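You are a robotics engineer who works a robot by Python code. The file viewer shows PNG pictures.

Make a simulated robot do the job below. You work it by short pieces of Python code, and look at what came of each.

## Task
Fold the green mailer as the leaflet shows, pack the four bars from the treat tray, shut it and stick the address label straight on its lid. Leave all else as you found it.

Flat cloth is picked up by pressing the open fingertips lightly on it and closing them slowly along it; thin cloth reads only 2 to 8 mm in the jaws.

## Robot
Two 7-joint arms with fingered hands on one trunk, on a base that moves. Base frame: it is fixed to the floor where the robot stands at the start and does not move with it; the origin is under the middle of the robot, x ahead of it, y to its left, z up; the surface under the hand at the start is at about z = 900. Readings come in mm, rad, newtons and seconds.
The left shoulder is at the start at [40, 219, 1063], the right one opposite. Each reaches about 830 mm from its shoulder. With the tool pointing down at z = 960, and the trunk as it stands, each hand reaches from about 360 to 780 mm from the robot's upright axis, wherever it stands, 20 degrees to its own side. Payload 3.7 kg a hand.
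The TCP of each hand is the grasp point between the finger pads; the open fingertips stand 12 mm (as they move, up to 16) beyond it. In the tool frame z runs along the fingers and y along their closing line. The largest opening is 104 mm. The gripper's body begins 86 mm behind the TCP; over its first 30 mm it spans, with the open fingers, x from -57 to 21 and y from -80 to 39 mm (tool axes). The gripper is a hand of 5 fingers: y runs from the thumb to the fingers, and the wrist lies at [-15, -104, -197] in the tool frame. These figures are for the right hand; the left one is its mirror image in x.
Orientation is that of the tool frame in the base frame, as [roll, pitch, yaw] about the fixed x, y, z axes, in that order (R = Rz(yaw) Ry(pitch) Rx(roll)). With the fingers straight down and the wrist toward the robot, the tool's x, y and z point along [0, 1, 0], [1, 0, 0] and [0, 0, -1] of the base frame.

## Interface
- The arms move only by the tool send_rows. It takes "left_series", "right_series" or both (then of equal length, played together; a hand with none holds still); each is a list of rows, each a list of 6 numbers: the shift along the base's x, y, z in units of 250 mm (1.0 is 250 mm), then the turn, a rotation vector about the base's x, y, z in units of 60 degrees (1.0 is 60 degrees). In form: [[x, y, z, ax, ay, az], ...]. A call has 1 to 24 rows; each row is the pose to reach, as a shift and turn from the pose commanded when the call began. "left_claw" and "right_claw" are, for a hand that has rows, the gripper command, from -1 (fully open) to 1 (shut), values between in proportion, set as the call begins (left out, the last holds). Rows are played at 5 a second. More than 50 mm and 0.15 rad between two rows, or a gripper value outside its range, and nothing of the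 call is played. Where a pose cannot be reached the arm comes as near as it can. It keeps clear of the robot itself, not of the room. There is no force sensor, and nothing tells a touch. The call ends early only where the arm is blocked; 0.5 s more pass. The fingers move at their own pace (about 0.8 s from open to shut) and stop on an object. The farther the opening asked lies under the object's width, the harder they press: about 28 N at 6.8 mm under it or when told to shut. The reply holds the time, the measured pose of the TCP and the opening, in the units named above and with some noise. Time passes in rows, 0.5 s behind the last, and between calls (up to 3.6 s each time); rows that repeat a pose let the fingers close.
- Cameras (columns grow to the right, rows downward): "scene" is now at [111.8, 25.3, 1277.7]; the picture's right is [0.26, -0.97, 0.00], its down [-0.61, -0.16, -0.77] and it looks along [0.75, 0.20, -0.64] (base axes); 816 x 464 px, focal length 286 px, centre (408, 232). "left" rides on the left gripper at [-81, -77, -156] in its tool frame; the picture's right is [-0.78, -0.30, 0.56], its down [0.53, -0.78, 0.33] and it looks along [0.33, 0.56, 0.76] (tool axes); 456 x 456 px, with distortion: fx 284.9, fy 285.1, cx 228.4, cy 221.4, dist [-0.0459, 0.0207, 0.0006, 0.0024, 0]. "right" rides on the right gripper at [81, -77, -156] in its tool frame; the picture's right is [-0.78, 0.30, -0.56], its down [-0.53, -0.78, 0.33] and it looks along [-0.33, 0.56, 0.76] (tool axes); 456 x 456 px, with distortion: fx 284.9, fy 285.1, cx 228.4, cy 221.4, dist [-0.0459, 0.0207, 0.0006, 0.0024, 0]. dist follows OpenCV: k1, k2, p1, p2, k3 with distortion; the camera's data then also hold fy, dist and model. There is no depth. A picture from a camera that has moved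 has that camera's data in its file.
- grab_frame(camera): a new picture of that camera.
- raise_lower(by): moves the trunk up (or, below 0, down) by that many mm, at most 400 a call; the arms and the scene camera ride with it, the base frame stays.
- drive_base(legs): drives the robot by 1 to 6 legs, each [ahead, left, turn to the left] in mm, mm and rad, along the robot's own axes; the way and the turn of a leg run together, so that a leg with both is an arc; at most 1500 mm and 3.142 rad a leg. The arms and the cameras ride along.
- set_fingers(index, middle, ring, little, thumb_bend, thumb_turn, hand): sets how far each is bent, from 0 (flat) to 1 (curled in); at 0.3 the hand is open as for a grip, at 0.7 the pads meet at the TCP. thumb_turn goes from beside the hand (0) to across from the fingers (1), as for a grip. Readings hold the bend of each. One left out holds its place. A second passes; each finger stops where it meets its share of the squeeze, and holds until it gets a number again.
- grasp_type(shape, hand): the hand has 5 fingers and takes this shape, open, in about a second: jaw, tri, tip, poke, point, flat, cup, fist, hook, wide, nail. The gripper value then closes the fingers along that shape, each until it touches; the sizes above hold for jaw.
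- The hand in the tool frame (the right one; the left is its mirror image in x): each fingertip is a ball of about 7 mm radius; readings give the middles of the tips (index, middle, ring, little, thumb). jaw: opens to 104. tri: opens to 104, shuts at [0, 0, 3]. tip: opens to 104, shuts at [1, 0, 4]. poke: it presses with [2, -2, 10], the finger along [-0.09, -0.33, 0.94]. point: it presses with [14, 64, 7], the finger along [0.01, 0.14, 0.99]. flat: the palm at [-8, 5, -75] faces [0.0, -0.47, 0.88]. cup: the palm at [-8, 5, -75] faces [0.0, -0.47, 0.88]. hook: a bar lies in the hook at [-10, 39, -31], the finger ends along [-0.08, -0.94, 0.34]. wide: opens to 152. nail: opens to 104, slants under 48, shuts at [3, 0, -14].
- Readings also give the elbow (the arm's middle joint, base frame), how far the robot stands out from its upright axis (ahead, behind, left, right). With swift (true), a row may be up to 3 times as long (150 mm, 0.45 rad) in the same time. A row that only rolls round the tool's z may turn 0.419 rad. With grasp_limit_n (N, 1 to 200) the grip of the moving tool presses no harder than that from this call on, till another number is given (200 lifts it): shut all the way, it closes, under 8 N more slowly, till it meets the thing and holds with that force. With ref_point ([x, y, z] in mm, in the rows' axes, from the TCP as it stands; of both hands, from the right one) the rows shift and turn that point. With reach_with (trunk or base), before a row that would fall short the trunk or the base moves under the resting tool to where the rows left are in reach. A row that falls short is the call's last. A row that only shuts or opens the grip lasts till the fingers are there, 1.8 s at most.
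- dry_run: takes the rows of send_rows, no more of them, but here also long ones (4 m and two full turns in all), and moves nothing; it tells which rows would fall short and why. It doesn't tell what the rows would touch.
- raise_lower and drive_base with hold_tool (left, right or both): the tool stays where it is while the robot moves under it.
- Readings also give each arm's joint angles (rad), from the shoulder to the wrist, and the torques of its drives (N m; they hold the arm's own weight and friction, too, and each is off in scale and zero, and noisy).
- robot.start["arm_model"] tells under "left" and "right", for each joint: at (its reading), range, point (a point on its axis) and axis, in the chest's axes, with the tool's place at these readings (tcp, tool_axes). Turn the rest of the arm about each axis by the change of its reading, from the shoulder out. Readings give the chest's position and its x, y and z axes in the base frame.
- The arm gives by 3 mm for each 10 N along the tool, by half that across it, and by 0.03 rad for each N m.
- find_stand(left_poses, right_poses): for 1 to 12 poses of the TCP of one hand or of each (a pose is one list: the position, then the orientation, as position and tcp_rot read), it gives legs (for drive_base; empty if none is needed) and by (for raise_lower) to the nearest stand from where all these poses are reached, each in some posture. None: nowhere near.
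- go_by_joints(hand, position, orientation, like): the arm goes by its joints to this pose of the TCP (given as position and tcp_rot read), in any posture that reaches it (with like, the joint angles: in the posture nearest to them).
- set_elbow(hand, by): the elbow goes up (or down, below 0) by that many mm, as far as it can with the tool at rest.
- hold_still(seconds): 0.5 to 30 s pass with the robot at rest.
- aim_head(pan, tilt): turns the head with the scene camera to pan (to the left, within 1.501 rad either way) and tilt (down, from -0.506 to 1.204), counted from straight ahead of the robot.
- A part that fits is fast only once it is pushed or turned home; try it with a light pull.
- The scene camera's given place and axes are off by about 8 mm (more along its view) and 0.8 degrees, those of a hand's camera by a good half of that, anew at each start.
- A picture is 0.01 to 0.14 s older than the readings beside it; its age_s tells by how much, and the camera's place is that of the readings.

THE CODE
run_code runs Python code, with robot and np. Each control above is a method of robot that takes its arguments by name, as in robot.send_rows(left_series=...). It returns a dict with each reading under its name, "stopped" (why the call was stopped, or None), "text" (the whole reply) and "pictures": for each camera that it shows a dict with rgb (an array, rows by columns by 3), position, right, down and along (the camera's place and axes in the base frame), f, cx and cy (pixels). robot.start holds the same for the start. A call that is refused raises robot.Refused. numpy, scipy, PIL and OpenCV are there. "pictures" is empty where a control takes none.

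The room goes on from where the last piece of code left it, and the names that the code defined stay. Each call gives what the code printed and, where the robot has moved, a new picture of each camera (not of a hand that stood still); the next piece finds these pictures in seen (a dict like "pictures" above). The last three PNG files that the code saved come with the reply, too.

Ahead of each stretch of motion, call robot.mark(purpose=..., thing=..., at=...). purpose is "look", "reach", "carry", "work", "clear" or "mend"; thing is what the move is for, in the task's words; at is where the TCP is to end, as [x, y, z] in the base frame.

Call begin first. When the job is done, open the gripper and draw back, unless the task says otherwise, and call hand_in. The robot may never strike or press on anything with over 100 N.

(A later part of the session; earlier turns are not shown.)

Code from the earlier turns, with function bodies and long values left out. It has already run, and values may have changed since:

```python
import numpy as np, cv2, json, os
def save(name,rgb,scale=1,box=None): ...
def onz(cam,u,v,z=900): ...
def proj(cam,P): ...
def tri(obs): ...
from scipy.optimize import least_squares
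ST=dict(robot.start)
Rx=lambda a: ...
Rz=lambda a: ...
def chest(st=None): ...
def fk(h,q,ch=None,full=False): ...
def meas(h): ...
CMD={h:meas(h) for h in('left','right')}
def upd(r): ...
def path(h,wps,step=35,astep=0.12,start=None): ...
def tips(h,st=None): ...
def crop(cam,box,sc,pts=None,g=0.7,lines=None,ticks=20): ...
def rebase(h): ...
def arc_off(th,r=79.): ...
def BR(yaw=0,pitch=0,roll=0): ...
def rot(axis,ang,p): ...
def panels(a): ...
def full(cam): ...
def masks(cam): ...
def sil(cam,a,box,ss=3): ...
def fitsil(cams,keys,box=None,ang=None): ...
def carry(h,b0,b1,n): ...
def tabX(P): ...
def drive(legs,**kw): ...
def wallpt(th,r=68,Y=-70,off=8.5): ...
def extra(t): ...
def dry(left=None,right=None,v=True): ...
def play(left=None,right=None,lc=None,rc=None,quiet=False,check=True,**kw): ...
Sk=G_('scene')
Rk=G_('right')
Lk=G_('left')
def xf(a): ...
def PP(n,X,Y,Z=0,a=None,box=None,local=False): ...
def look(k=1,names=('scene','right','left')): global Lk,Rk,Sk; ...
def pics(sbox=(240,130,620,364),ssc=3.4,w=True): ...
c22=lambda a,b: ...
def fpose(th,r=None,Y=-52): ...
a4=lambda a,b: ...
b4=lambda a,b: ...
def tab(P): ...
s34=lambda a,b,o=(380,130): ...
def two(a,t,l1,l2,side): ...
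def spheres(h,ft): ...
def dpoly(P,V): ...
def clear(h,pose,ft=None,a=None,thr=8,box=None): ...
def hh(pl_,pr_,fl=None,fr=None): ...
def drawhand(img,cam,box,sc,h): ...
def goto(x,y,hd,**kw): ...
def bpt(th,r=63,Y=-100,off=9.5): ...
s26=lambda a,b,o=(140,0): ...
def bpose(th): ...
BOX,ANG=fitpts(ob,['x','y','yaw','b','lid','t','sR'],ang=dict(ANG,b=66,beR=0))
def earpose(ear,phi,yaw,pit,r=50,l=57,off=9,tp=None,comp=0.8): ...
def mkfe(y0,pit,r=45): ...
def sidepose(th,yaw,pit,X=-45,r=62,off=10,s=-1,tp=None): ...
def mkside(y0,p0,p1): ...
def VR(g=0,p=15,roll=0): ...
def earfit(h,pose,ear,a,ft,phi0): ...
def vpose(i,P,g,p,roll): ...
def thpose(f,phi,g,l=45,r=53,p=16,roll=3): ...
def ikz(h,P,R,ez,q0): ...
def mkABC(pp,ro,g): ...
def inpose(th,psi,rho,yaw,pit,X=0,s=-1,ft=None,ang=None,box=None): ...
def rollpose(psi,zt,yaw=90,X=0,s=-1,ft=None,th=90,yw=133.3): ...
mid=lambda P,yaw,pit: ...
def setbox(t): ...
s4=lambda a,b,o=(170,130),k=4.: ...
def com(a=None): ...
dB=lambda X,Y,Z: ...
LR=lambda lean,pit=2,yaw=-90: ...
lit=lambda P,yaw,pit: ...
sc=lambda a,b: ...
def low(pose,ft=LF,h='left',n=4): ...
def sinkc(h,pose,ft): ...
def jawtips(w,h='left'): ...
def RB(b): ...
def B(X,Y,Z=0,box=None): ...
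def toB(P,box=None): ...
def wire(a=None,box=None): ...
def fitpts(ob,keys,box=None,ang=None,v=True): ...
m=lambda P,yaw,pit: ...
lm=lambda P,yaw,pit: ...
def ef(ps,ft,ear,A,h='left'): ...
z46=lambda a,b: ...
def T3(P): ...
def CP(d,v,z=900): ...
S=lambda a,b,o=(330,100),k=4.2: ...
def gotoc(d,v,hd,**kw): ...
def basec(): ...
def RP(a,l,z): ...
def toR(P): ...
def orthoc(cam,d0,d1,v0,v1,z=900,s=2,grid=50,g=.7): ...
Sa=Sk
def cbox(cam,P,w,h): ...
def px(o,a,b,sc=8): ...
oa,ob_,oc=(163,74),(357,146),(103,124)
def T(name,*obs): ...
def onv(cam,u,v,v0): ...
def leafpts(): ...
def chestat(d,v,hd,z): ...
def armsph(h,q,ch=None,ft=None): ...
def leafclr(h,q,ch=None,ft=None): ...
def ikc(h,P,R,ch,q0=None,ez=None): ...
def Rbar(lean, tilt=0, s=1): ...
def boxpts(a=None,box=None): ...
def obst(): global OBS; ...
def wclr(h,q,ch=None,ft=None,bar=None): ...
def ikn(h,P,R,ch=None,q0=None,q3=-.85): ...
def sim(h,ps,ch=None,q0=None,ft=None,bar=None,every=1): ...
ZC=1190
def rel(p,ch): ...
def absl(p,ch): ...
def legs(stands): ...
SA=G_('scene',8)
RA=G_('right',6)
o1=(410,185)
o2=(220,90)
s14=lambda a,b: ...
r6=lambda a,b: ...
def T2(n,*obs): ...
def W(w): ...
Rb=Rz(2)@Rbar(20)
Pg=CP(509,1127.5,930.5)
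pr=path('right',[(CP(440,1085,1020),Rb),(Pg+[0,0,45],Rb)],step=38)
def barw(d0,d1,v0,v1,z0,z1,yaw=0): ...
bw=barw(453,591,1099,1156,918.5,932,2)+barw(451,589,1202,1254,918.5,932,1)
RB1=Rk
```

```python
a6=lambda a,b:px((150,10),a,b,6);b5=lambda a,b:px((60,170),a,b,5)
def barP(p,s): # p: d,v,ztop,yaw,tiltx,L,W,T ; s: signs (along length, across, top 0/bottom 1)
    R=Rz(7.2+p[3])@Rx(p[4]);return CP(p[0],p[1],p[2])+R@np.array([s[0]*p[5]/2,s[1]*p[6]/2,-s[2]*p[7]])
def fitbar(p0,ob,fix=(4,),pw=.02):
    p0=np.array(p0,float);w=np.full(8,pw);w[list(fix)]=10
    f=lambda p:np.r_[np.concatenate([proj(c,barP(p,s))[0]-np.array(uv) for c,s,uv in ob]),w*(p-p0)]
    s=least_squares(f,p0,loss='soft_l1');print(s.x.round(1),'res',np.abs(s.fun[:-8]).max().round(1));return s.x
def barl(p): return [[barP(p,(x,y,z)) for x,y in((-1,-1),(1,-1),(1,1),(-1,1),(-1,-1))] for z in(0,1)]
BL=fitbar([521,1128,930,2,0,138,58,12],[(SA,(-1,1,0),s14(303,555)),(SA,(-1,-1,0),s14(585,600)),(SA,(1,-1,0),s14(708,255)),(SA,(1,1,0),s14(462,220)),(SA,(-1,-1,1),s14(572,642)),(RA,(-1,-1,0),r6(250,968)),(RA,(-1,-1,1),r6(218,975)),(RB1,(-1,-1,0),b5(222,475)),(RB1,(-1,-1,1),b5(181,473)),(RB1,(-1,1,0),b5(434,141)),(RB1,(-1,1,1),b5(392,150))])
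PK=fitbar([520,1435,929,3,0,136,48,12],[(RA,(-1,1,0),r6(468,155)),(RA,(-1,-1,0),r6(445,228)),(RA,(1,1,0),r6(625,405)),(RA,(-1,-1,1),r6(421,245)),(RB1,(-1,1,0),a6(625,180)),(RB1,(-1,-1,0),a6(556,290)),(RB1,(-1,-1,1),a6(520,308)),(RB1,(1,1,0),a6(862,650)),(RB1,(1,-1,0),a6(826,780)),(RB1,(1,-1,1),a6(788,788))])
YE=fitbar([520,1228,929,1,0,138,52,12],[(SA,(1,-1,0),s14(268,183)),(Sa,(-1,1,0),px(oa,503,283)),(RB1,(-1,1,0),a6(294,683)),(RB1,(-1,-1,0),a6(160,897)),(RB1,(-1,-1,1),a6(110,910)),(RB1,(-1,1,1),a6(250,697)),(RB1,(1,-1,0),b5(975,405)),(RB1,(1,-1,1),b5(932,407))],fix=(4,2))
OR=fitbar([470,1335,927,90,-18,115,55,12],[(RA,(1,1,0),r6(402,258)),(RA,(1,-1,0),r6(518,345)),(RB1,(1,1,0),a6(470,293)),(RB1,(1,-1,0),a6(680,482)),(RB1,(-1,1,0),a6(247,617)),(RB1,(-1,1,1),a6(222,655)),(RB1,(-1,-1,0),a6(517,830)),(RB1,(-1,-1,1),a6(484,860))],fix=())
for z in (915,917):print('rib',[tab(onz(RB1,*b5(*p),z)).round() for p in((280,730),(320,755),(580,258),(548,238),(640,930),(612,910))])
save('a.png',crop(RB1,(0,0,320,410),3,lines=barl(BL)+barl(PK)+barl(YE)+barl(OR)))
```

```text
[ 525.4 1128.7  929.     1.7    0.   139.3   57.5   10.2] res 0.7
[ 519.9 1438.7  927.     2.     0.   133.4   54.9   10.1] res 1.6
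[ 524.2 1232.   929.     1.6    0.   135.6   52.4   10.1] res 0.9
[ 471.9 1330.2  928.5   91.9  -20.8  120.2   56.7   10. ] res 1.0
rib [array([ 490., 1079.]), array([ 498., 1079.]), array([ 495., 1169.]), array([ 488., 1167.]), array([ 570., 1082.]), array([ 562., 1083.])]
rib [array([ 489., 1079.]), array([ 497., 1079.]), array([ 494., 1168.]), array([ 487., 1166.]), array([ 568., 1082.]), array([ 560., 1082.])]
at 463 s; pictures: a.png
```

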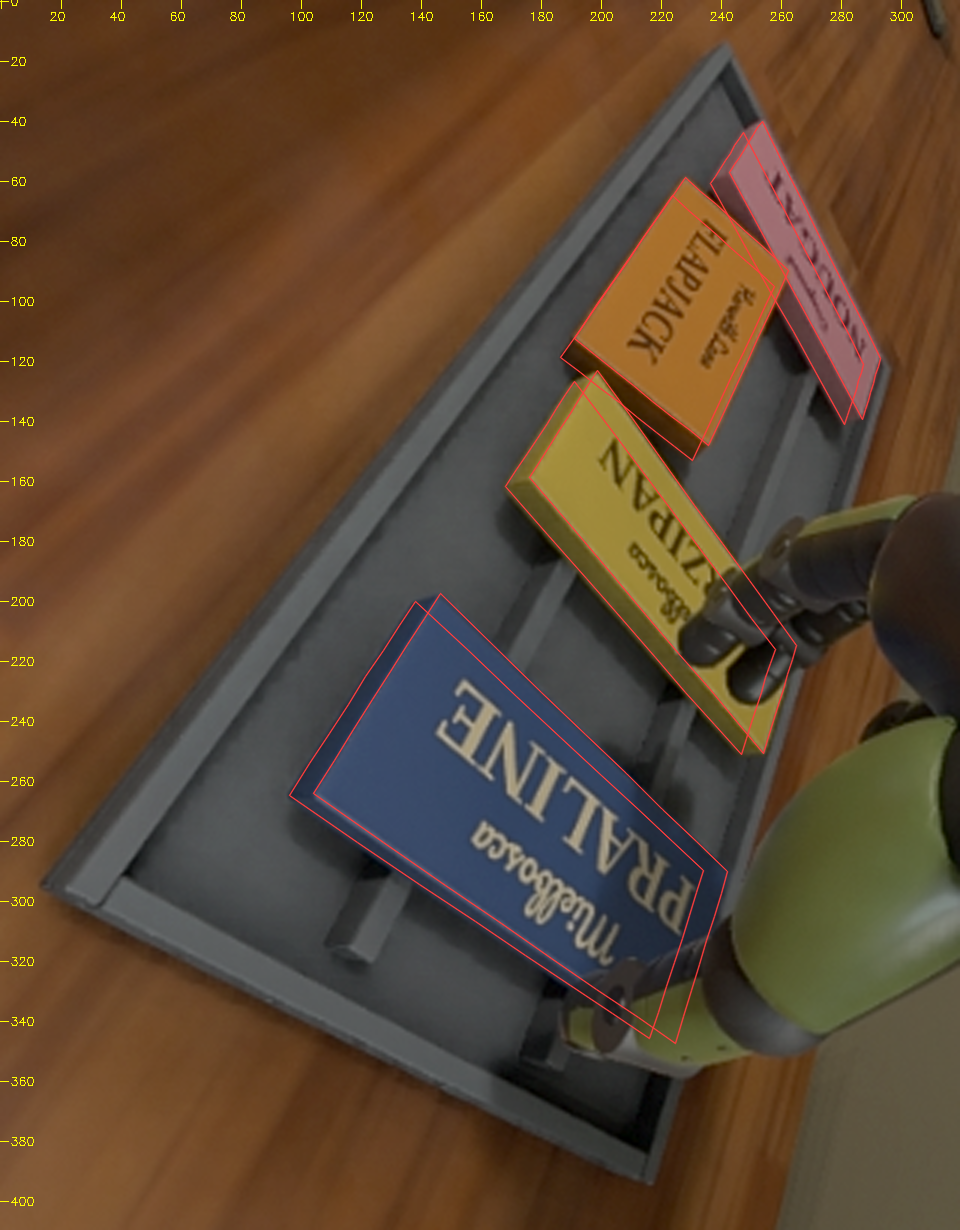

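```python
Pg=CP(514,1128.8,927.3)
robot.mark(purpose='reach',thing='blue bar',at=[float(x) for x in Pg])
play(right=path('right',[(Pg+[0,0,18],Rb,18),(Pg,Rb,9)]),quiet=True)
play(right=[(Pg,Rb)]*5,rc=1,grasp_limit_n=12)
print(ST['right_bend'],ST['right_fingertips']);print([np.r_[tab(t),t[2]].round(1) for t in tips('right')])
look(2,('right',));save('a.png',crop(Rk,full(Rk),2.2,lines=barl(BL)))
```

```text
right p [742.5 705.9 928.3] err [1.  0.1 1. ] rerr [ 0.   0.2 -0.1] w 51.1 q [1.16, 0.82, -0.7, 0.59, 1.4, -1.05, -1.25] elb [471.5, 418.7, 1115.4]
t 467.8 stopped None chest [-37.8, 406.0, 1188.7]
[0.53, 0.53, 1.0, 1.0, 0.49, 0.99] [[8.2, 30.5, 3.3], [-8.3, 31.0, 4.5], [-24.1, -5.7, -65.2], [-37.7, -6.0, -69.9], [0.5, -38.2, 2.7]]
[array([ 507.4, 1159. ,  922.5]), array([ 523.4, 1160. ,  926.9]), array([ 515.8, 1123. ,  997.8]), array([ 527.1, 1123. , 1006.8]), array([ 516.7, 1090.6,  925.5])]
at 468 s; pictures: scene, right, a.png
```

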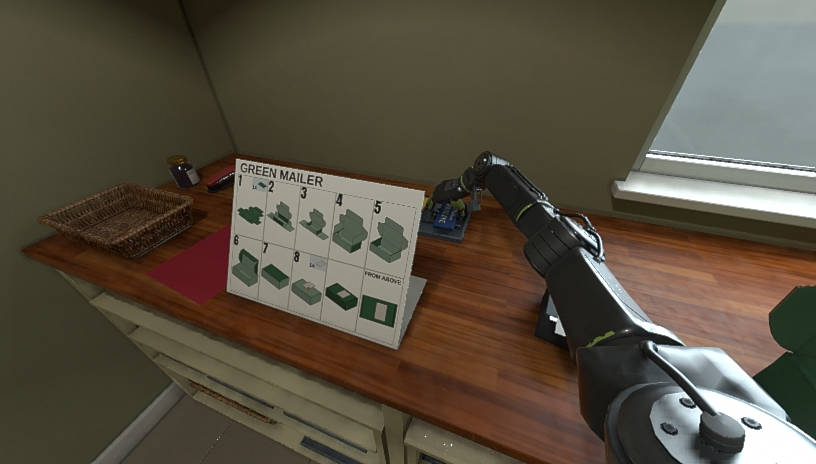

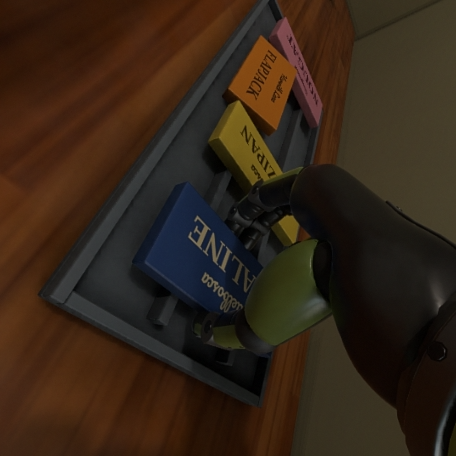

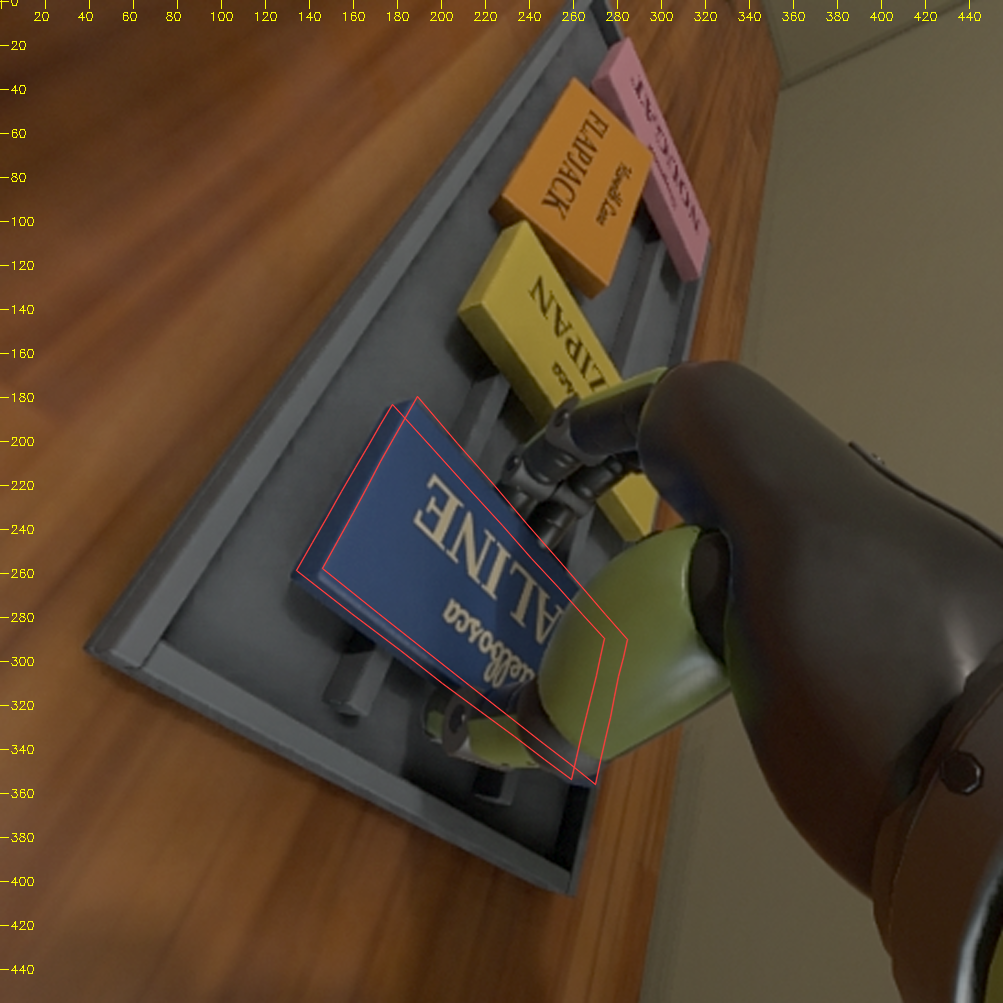

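```python
RB2=Rk
def heldbar(h,p,shift=(0,0,0)):
    P,R=meas(h);Rw=Rz(7.2+p[3])@Rx(p[4]);c=barP(p,(0,0,.5))+CP(shift[0],shift[1],shift[2])-CP(0,0,0)
    return dict(c=R.T@(c-P),R=R.T@Rw,size=p[5:8].copy())
def barpts(hb): 
    l,w,t=hb['size']/2;return np.array([hb['c']+hb['R']@[x,y,0] for x in np.linspace(-l,l,9) for y in np.linspace(-w,w,3)])
def placepose(hb,X,Y,Z,yaw=-90):
    Rw=RB(BOX)@Rz(yaw);R=Rw@hb['R'].T;return (B(X,Y,Z)-R@hb['c'],R)
HB=heldbar('right',BL,(0,-3,0));print(HB['c'])
bp=barpts(HB);ft=ST['right_fingertips']
chA=chest();C_=(-470,600,20);chC=chestat(*C_,ST['chest position'][2])
hov=placepose(HB,-115,10,135,-75);cA=absl(rel(hov,chC),chA);print(tab(cA[0]))
P0,R0=CMD['right']
pr=path('right',[(P0+[0,0,12],R0,6),(P0+[0,0,45],R0,20),(CP(440,1075,1020),Rz(-12)@R0),cA],step=35,astep=.1)
q=sim('right',pr,ft=ft,bar=bp,every=2);print(dry(None,pr))
for t in np.linspace(0,1,7):
    ch=chestat(*(basec()*(1-t)+t*np.array(C_)),ZC);print(tab(fk('right',q,ch)[0]).round(),wclr('right',q,ch,ft,bp))
sim('right',path('right',[placepose(HB,5,0,110),placepose(HB,20,0,12)],step=70,start=hov),chC,q,ft,bp);
```

```text
[-8.2 -3.4  7.6]
[ 263.  1056.8]
[ 514. 1129.] 933.0 e0 m0.57(4) sw594 elb [213. 871.] 1121.0 {'leaf': (153, 'fore'), 'disp': (91, 'up'), 'box': (248, 'up')}
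[ 514. 1129.] 956.0 e0 m0.60(4) sw592 elb [215. 868.] 1130.0 {'leaf': (152, 'fore'), 'disp': (100, 'up'), 'box': (245, 'up')}
[ 489. 1111.] 988.0 e0 m0.94(6) sw556 elb [217. 814.] 1132.0 {'leaf': (124, 'hand'), 'disp': (101, 'up'), 'box': (192, 'up')}
[ 440. 1075.] 1020.0 e0 m0.93(6) sw488 elb [208. 745.] 1148.0 {'leaf': (87, 'hand'), 'disp': (118, 'up'), 'box': (129, 'up')}
[ 381. 1069.] 1027.0 e0 m0.77(4) sw423 elb [199. 716.] 1158.0 {'leaf': (54, 'hand'), 'disp': (129, 'up'), 'box': (107, 'up')}
[ 322. 1063.] 1034.0 e0 m0.51(4) sw363 elb [196. 707.] 1163.0 {'leaf': (58, 'hand'), 'disp': (136, 'up'), 'box': (102, 'up')}
[ 263. 1057.] 1040.0 e0 m0.30(4) sw309 elb [200. 718.] 1160.0 {'leaf': (25, 'hand'), 'disp': (122, 'hand'), 'box': (110, 'up')}
every row is in reach
True
[ 260. 1057.] {'leaf': (22, 'hand'), 'disp': (124, 'hand'), 'box': (111, 'up')}
[242. 946.] {'leaf': (112, 'hand'), 'disp': (60, 'hand'), 'box': (71, 'up')}
[218. 833.] {'leaf': (217, 'hand'), 'disp': (54, 'hand'), 'box': (117, 'up')}
[188. 721.] {'leaf': (325, 'hand'), 'disp': (55, 'hand'), 'box': (74, 'hand')}
[152. 609.] {'leaf': (436, 'hand'), 'disp': (91, 'hand'), 'box': (27, 'hand')}
[111. 498.] {'leaf': (548, 'hand'), 'disp': (192, 'hand'), 'box': (50, 'hand')}
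[ 64. 389.] {'leaf': (650, 'hand'), 'disp': (304, 'hand'), 'box': (48, 'hand')}
[105. 390.] 1033.0 e0 m0.43(6) sw350 elb [-153.  168.] 1142.0 {'leaf': (622, 'hand'), 'disp': (291, 'hand'), 'box': (44, 'hand')}
[146. 391.] 1025.0 e0 m0.40(6) sw393 elb [-130.  194.] 1127.0 {'leaf': (597, 'hand'), 'disp': (286, 'hand'), 'box': (35, 'hand')}
[187. 392.] 1016.0 e0 m0.40(6) sw437 elb [-108.  224.] 1116.0 {'leaf': (577, 'hand'), 'disp': (260, 'hand'), 'box': (15, 'hand')}
[195. 392.] 967.0 e0 m0.50(6) sw445 elb [-113.  227.] 1095.0 {'leaf': (571, 'hand'), 'disp': (232, 'hand'), 'box': (7, 'hand')}
[202. 393.] 918.0 e0 m0.60(6) sw459 elb [-118.  233.] 1074.0 {'leaf': (566, 'hand'), 'disp': (210, 'hand'), 'box': (0, 'hand')}
at 468 s; pictures: scene
```

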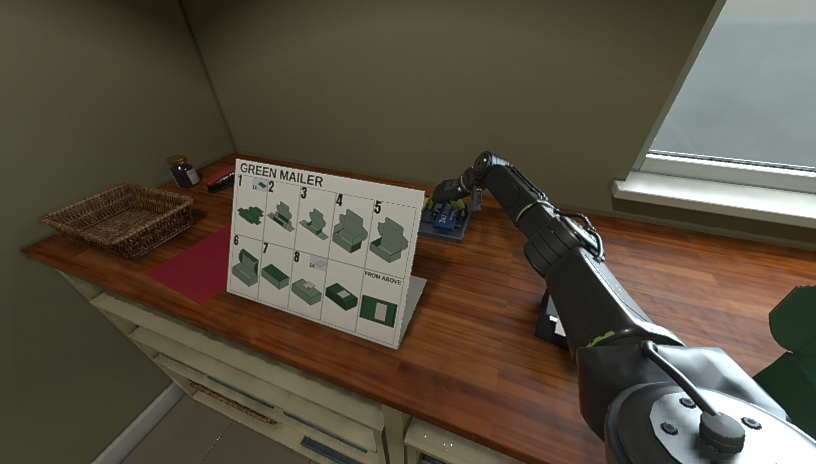

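```python
cA=(CP(335,990,1045),Rz(-30)@R0);C_=(-530,705,22);chC=chestat(*C_,ST['chest position'][2])
pr=path('right',[(P0+[0,0,12],R0,6),(P0+[0,0,45],R0,20),(CP(450,1075,1020),Rz(-10)@R0),cA],step=35,astep=.1)
q=sim('right',pr,ft=ft,bar=bp,every=3);print(dry(None,pr))
def simdrive(stands,qs,ft=None,bars={},n=6):
    a=basec();z=ST['chest position'][2]
    for b in stands:
        b=np.array(b,float);dh=np.radians(b[2]-a[2]);e=b[:2]-a[:2]
        for t in np.linspace(0,1,n+1)[1:]:
            s=a*(1-t)+t*b;s[:2]+=np.array([e[1],-e[0]])*dh*t*(1-t)/2;ch=chestat(*s,z)
            print(s.round(),' | '.join(f"{h} {tab(fk(h,q,ch)[0]).round()} "+' '.join(f'{k}:{v[0]}{v[1][0]}' for k,v in wclr(h,q,ch,ST[h+'_fingertips'],bars.get(h)).items() if v[0]<250) for h,q in qs.items()))
        a=b
simdrive([C_],{'right':q,'left':ST['left_joint angles']},bars={'right':bp})
hov=absl(rel(cA,chest()),chC)
sim('right',path('right',[placepose(HB,-30,0,120),placepose(HB,10,0,90),placepose(HB,20,0,14)],step=70,astep=.3,start=hov),chC,q,ft,bp);
```

```text
[ 514. 1129.] 933.0 e0 m0.57(4) sw594 elb [213. 871.] 1121.0 {'leaf': (153, 'fore'), 'disp': (91, 'up'), 'box': (248, 'up')}
[ 514. 1129.] 972.0 e0 m0.61(4) sw591 elb [217. 867.] 1137.0 {'leaf': (150, 'hand'), 'disp': (107, 'up'), 'box': (245, 'up')}
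[ 450. 1075.] 1020.0 e0 m0.93(6) sw500 elb [209. 751.] 1147.0 {'leaf': (97, 'hand'), 'disp': (117, 'up'), 'box': (134, 'up')}
[ 381. 1024.] 1035.0 e0 m0.70(4) sw407 elb [182. 677.] 1182.0 {'leaf': (94, 'hand'), 'disp': (133, 'hand'), 'box': (92, 'up')}
[335. 990.] 1045.0 e0 m0.45(4) sw349 elb [159. 642.] 1210.0 {'leaf': (115, 'hand'), 'disp': (98, 'hand'), 'box': (100, 'up')}
every row is in reach
True
[-329.  882.   49.] right [305. 884.] leaf:187h disp:60h box:124u | left [-361. 1347.] 
[-363.  839.   44.] right [270. 782.] disp:58h box:146f | left [-350. 1305.] 
[-399.  800.   38.] right [225. 683.] disp:63h box:34h | left [-342. 1262.] 
[-439.  765.   33.] right [171. 589.] disp:108h box:4h | left [-339. 1220.] 
[-483.  733.   27.] right [108. 501.] disp:196h box:55h | left [-340. 1176.] 
[-530.  705.   22.] right [ 36. 418.] box:58h | left [-346. 1133.] 
[ 94. 403.] 1036.0 e0 m0.68(4) sw403 elb [-249.  243.] 1174.0 {'leaf': (618, 'hand'), 'disp': (282, 'hand'), 'box': (47, 'hand')}
[153. 388.] 1026.0 e0 m0.64(6) sw463 elb [-201.  281.] 1147.0 {'leaf': (588, 'hand'), 'disp': (279, 'hand'), 'box': (38, 'hand')}
[192. 392.] 996.0 e0 m0.72(6) sw501 elb [-177.  309.] 1129.0 {'leaf': (573, 'hand'), 'disp': (247, 'hand'), 'box': (10, 'hand')}
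[197. 393.] 958.0 e0 m0.80(6) sw507 elb [-178.  313.] 1116.0 {'leaf': (570, 'hand'), 'disp': (227, 'hand'), 'box': (5, 'hand')}
[202. 393.] 920.0 e0 m0.88(6) sw517 elb [-177.  319.] 1101.0 {'leaf': (566, 'hand'), 'disp': (211, 'hand'), 'box': (0, 'hand')}
at 468 s; pictures: scene
```

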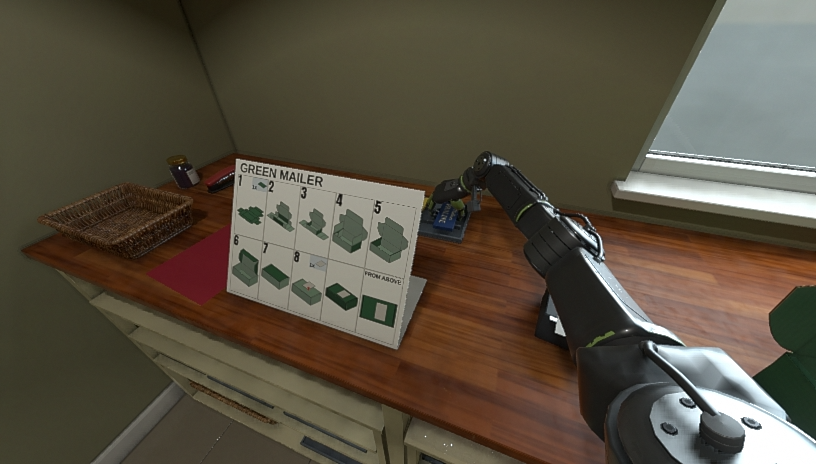

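```python
M2=(-470,860,42);C_=(-520,705,21)
simdrive([M2,C_],{'right':q},bars={'right':bp},n=4)
robot.mark(purpose='carry',thing='blue bar',at=[float(x) for x in B(20,0,14)])
play(right=pr)
look(2,('right',))
def heldl(h,hb):
    P,R=meas(h);l,w,t=hb['size']/2
    return [[P+R@(hb['c']+hb['R']@[x*l,y*w,z*t]) for x,y in((-1,-1),(1,-1),(1,1),(-1,1),(-1,-1))] for z in(1,-1)]
save('a.png',crop(Rk,full(Rk),2.2,lines=heldl('right',HB)))
simdrive([M2,C_],{'right':ST['right_joint angles']},bars={'right':bp},n=4)
```

```text
[-341.  908.   51.] right [293. 935.] leaf:136h disp:65h box:130u
[-383.  890.   48.] right [252. 882.] leaf:175h disp:60h box:171f
[-426.  874.   45.] right [207. 832.] leaf:221h disp:58h box:184h
[-470.  860.   42.] right [160. 784.] disp:58h box:142h
[-477.  820.   37.] right [144. 686.] disp:63h box:72h
[-488.  780.   32.] right [118. 590.] disp:121h box:57h
[-502.  742.   26.] right [ 84. 498.] disp:207h box:55h
[-520.  705.   21.] right [ 41. 408.] box:57h
right p [ 582.   544.5 1048.1] err [ 0.7 -1.2  3.1] rerr [ 0.1 -0.  -0.1] w 50.8 q [0.88, 1.69, -0.75, 2.05, 1.2, -1.11, 0.26] elb [445.1, 178.0, 1212.5]
t 470.7 stopped None chest [-39.1, 403.4, 1185.8]
[-341.  908.   51.] right [295. 934.] leaf:138h disp:67h box:133u
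[-383.  890.   48.] right [253. 881.] leaf:176h disp:62h box:173f
[-426.  874.   45.] right [209. 830.] leaf:223h disp:60h box:182h
[-470.  860.   42.] right [162. 782.] disp:60h box:139h
[-477.  820.   37.] right [145. 684.] disp:66h box:69h
[-488.  780.   32.] right [119. 588.] disp:123h box:56h
[-502.  742.   26.] right [ 85. 495.] disp:209h box:56h
[-520.  705.   21.] right [ 42. 406.] box:59h
at 471 s; pictures: scene, right, a.png
```

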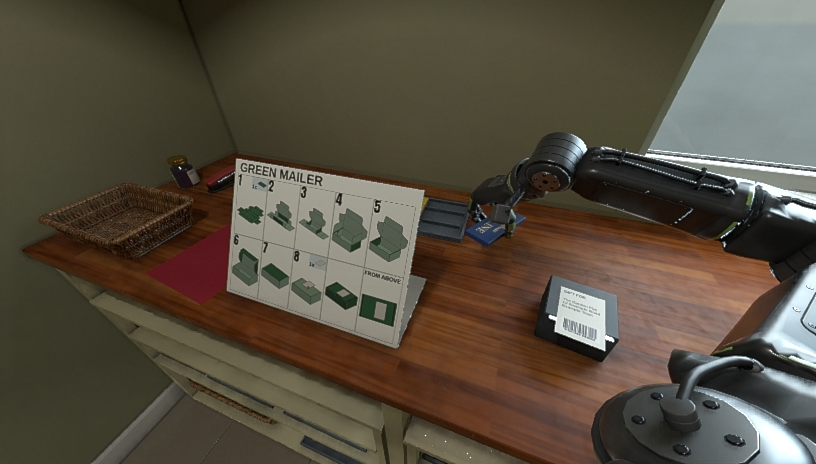

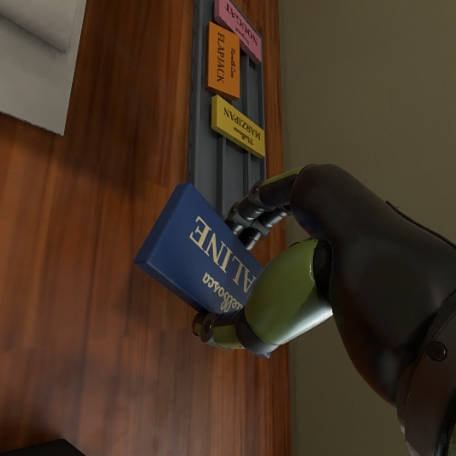

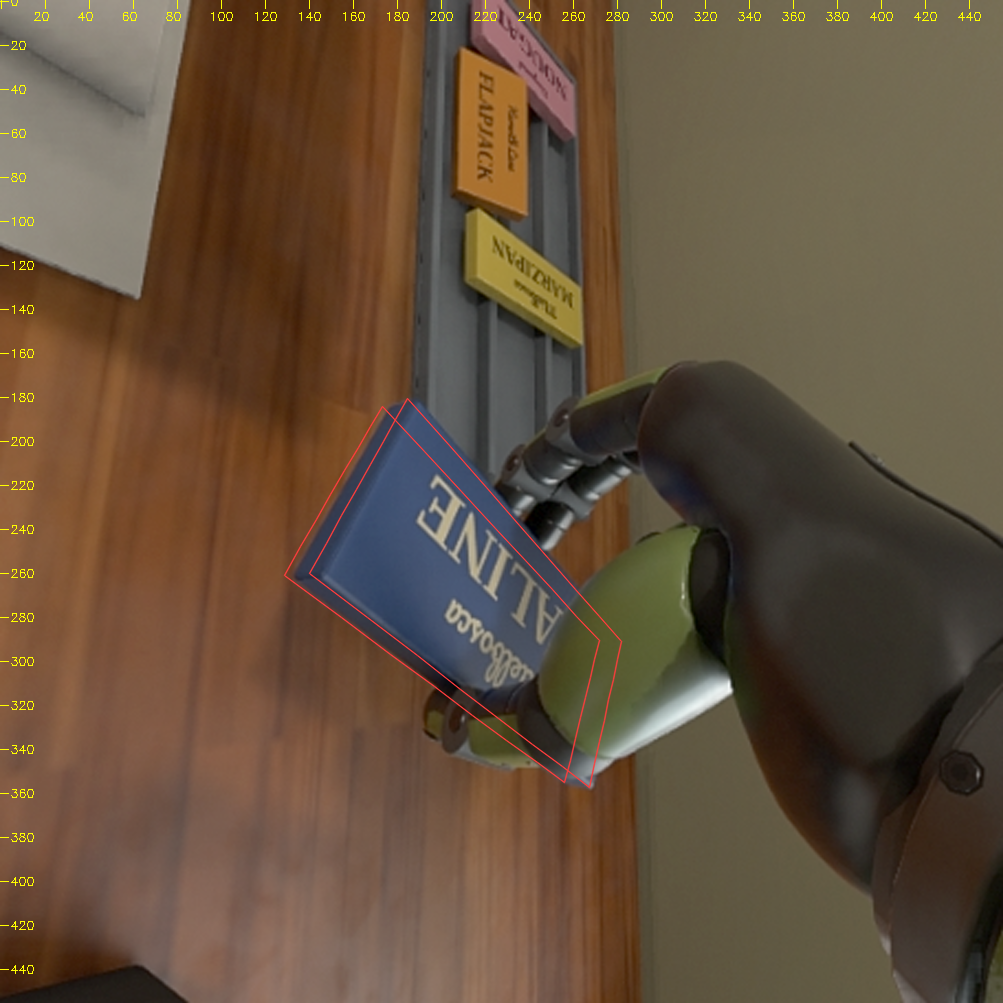

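```python
RB3=Rk
drive(legs([M2,C_]));print(basec());look(2)
def pw(sc=4,w=130,h=120,extra=[]):
    u,v=proj(Sk,B(0,0,110))[0];bx=(max(0,int(u-w)),max(0,int(v-h)),min(816,int(u+w)),min(464,int(v+h)));l=wire()+extra
    save('a.png',crop(Sk,bx,sc,lines=l));save('b.png',crop(Rk,full(Rk),2.2,lines=l));save('c.png',crop(Lk,full(Lk),2.2,lines=l));print(bx);return bx
bx=pw()
```

```text
base [-223.3, 155.4, 0.52] None
[-512.1  703.6   22.6]
(352, 87, 612, 327)
at 474 s; pictures: scene, right, left, a.png, b.png, c.png
```

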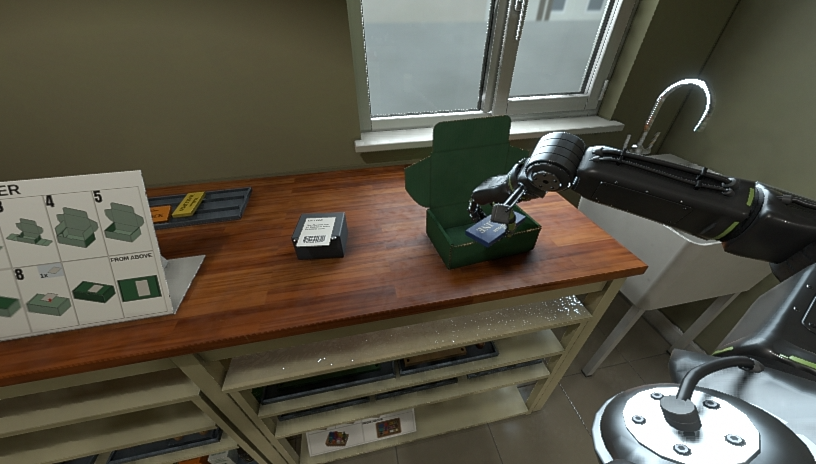

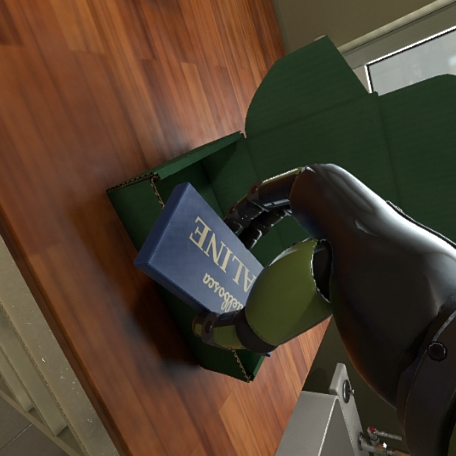

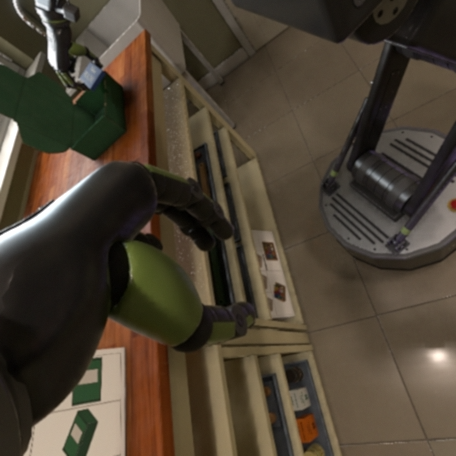

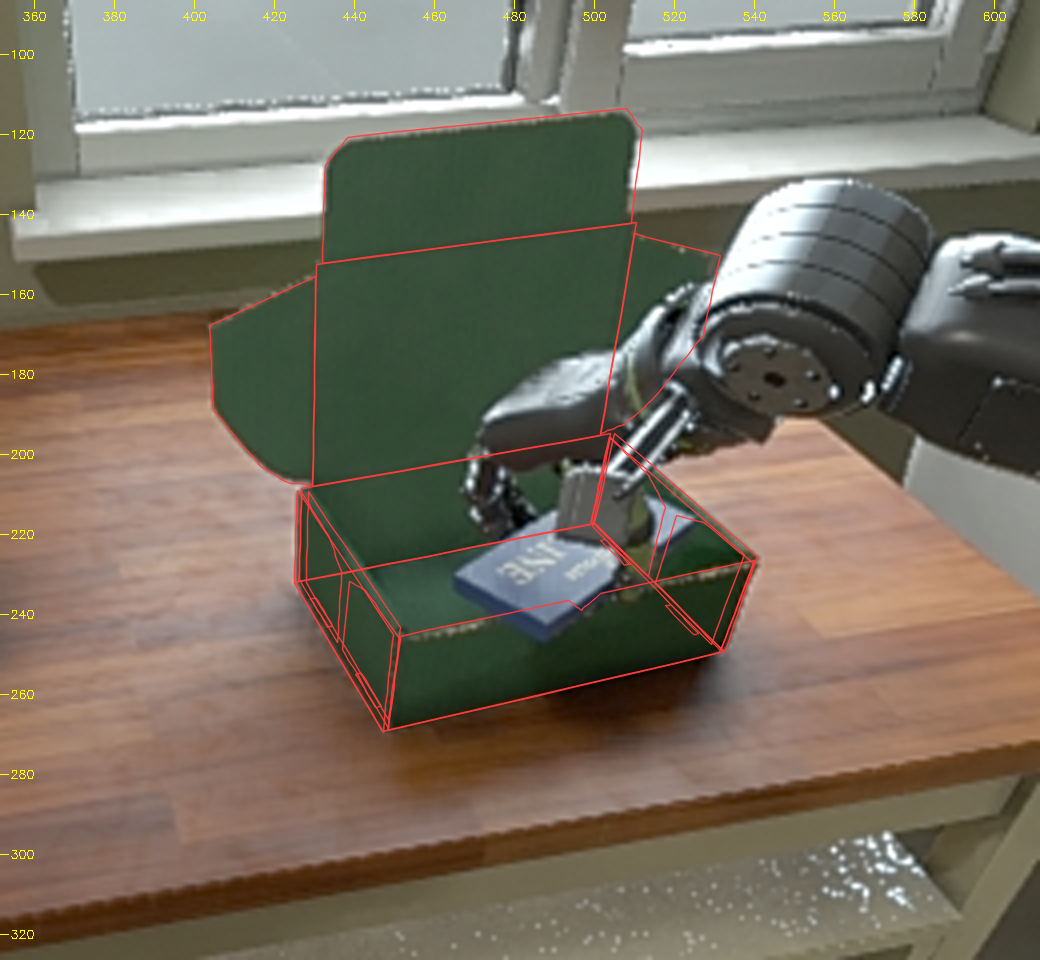

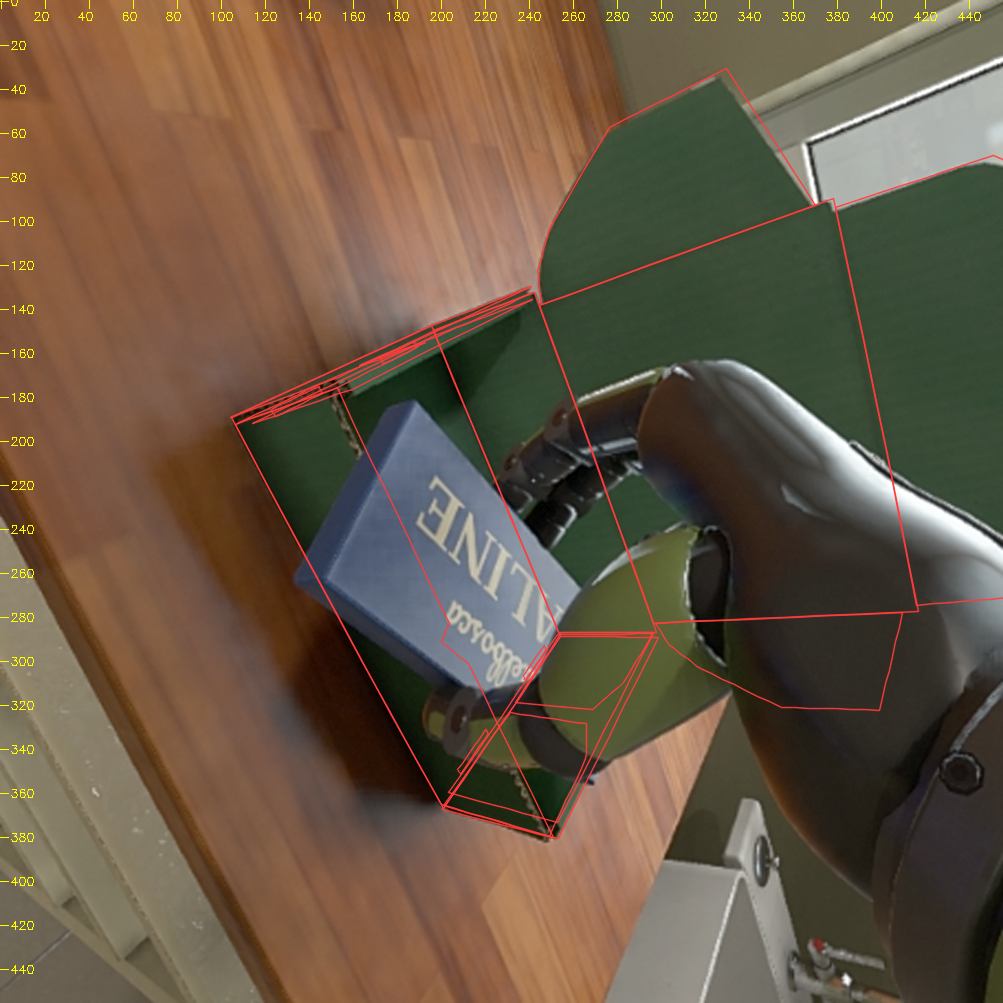

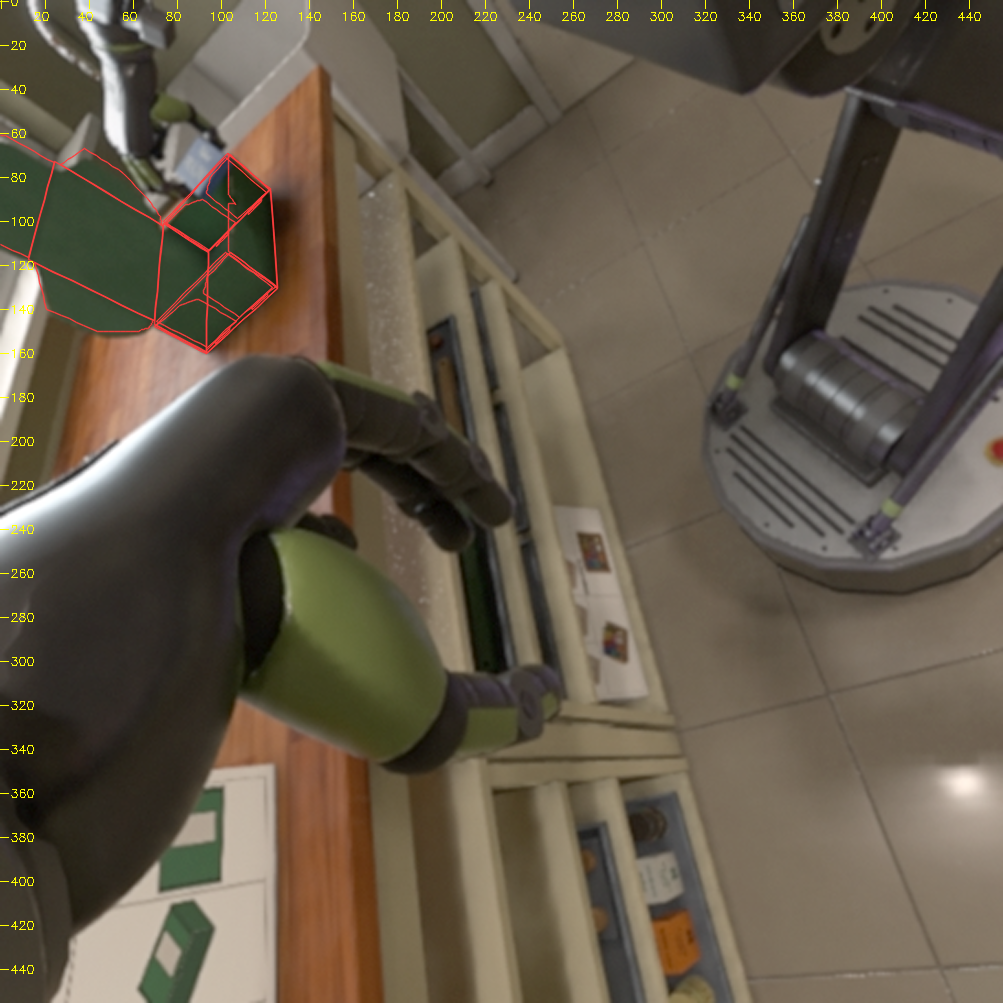

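```python
HB['c']=HB['c']+np.array([-1.5,0.5,0])
fin=placepose(HB,12,0,10.5)
pr=path('right',[placepose(HB,-35,0,118),(*placepose(HB,5,0,85),30),(*placepose(HB,11,0,30),25),(*fin,9)])
ft=ST['right_fingertips']
for p in pr[-8:]:print(toB(p[0]).round(),clear('right',p,thr=12))
robot.mark(purpose='carry',thing='blue bar',at=[float(x) for x in fin[0]])
play(right=pr)
print(toB(tips('right')).round(1))
look(1);pw(extra=heldl('right',HB))
```

```text
[-12.  12. 105.] 
[ 8. 12. 89.] 
[10. 12. 71.] middleP/lid:10 middle/lid:10
[12. 12. 52.] middleP/lid:6 middle/lid:7 middleP/b:7 middle/b:8
[14. 12. 34.] middleP/b:4 middle/b:4 middleP/lid:7 middle/lid:8
[14. 12. 27.] middleP/b:3 middle/b:4 middleP/lid:10
[15. 12. 21.] middleP/b:3 middle/b:3 index/floor:6 index/TABLE:9 thumb/floor:10 middle/floor:11 middleP/lid:12
[15. 12. 14.] index/floor:-1 index/TABLE:2 middleP/b:2 middle/b:3 thumb/floor:3 middle/floor:5 thumb/TABLE:6 middle/TABLE:8
right p [516.  -62.5 918.4] err [0.1 1.2 2. ] rerr [-0.1 -0.2 -0. ] w 50.3 q [0.82, 1.14, -0.77, 1.44, 0.69, -1.17, 0.44] elb [160.7, -204.4, 1100.0]
t 476.5 stopped None chest [-220.4, 153.2, 1186.9]
[[ 45.5  20.3   9.6]
 [ 45.    3.2  15.6]
 [ 10.2  11.8  86.8]
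 [  8.3   1.7  95.7]
 [-22.7  12.6  12.9]]
(353, 87, 613, 327)
at 477 s; pictures: scene, right, a.png, b.png, c.png
```

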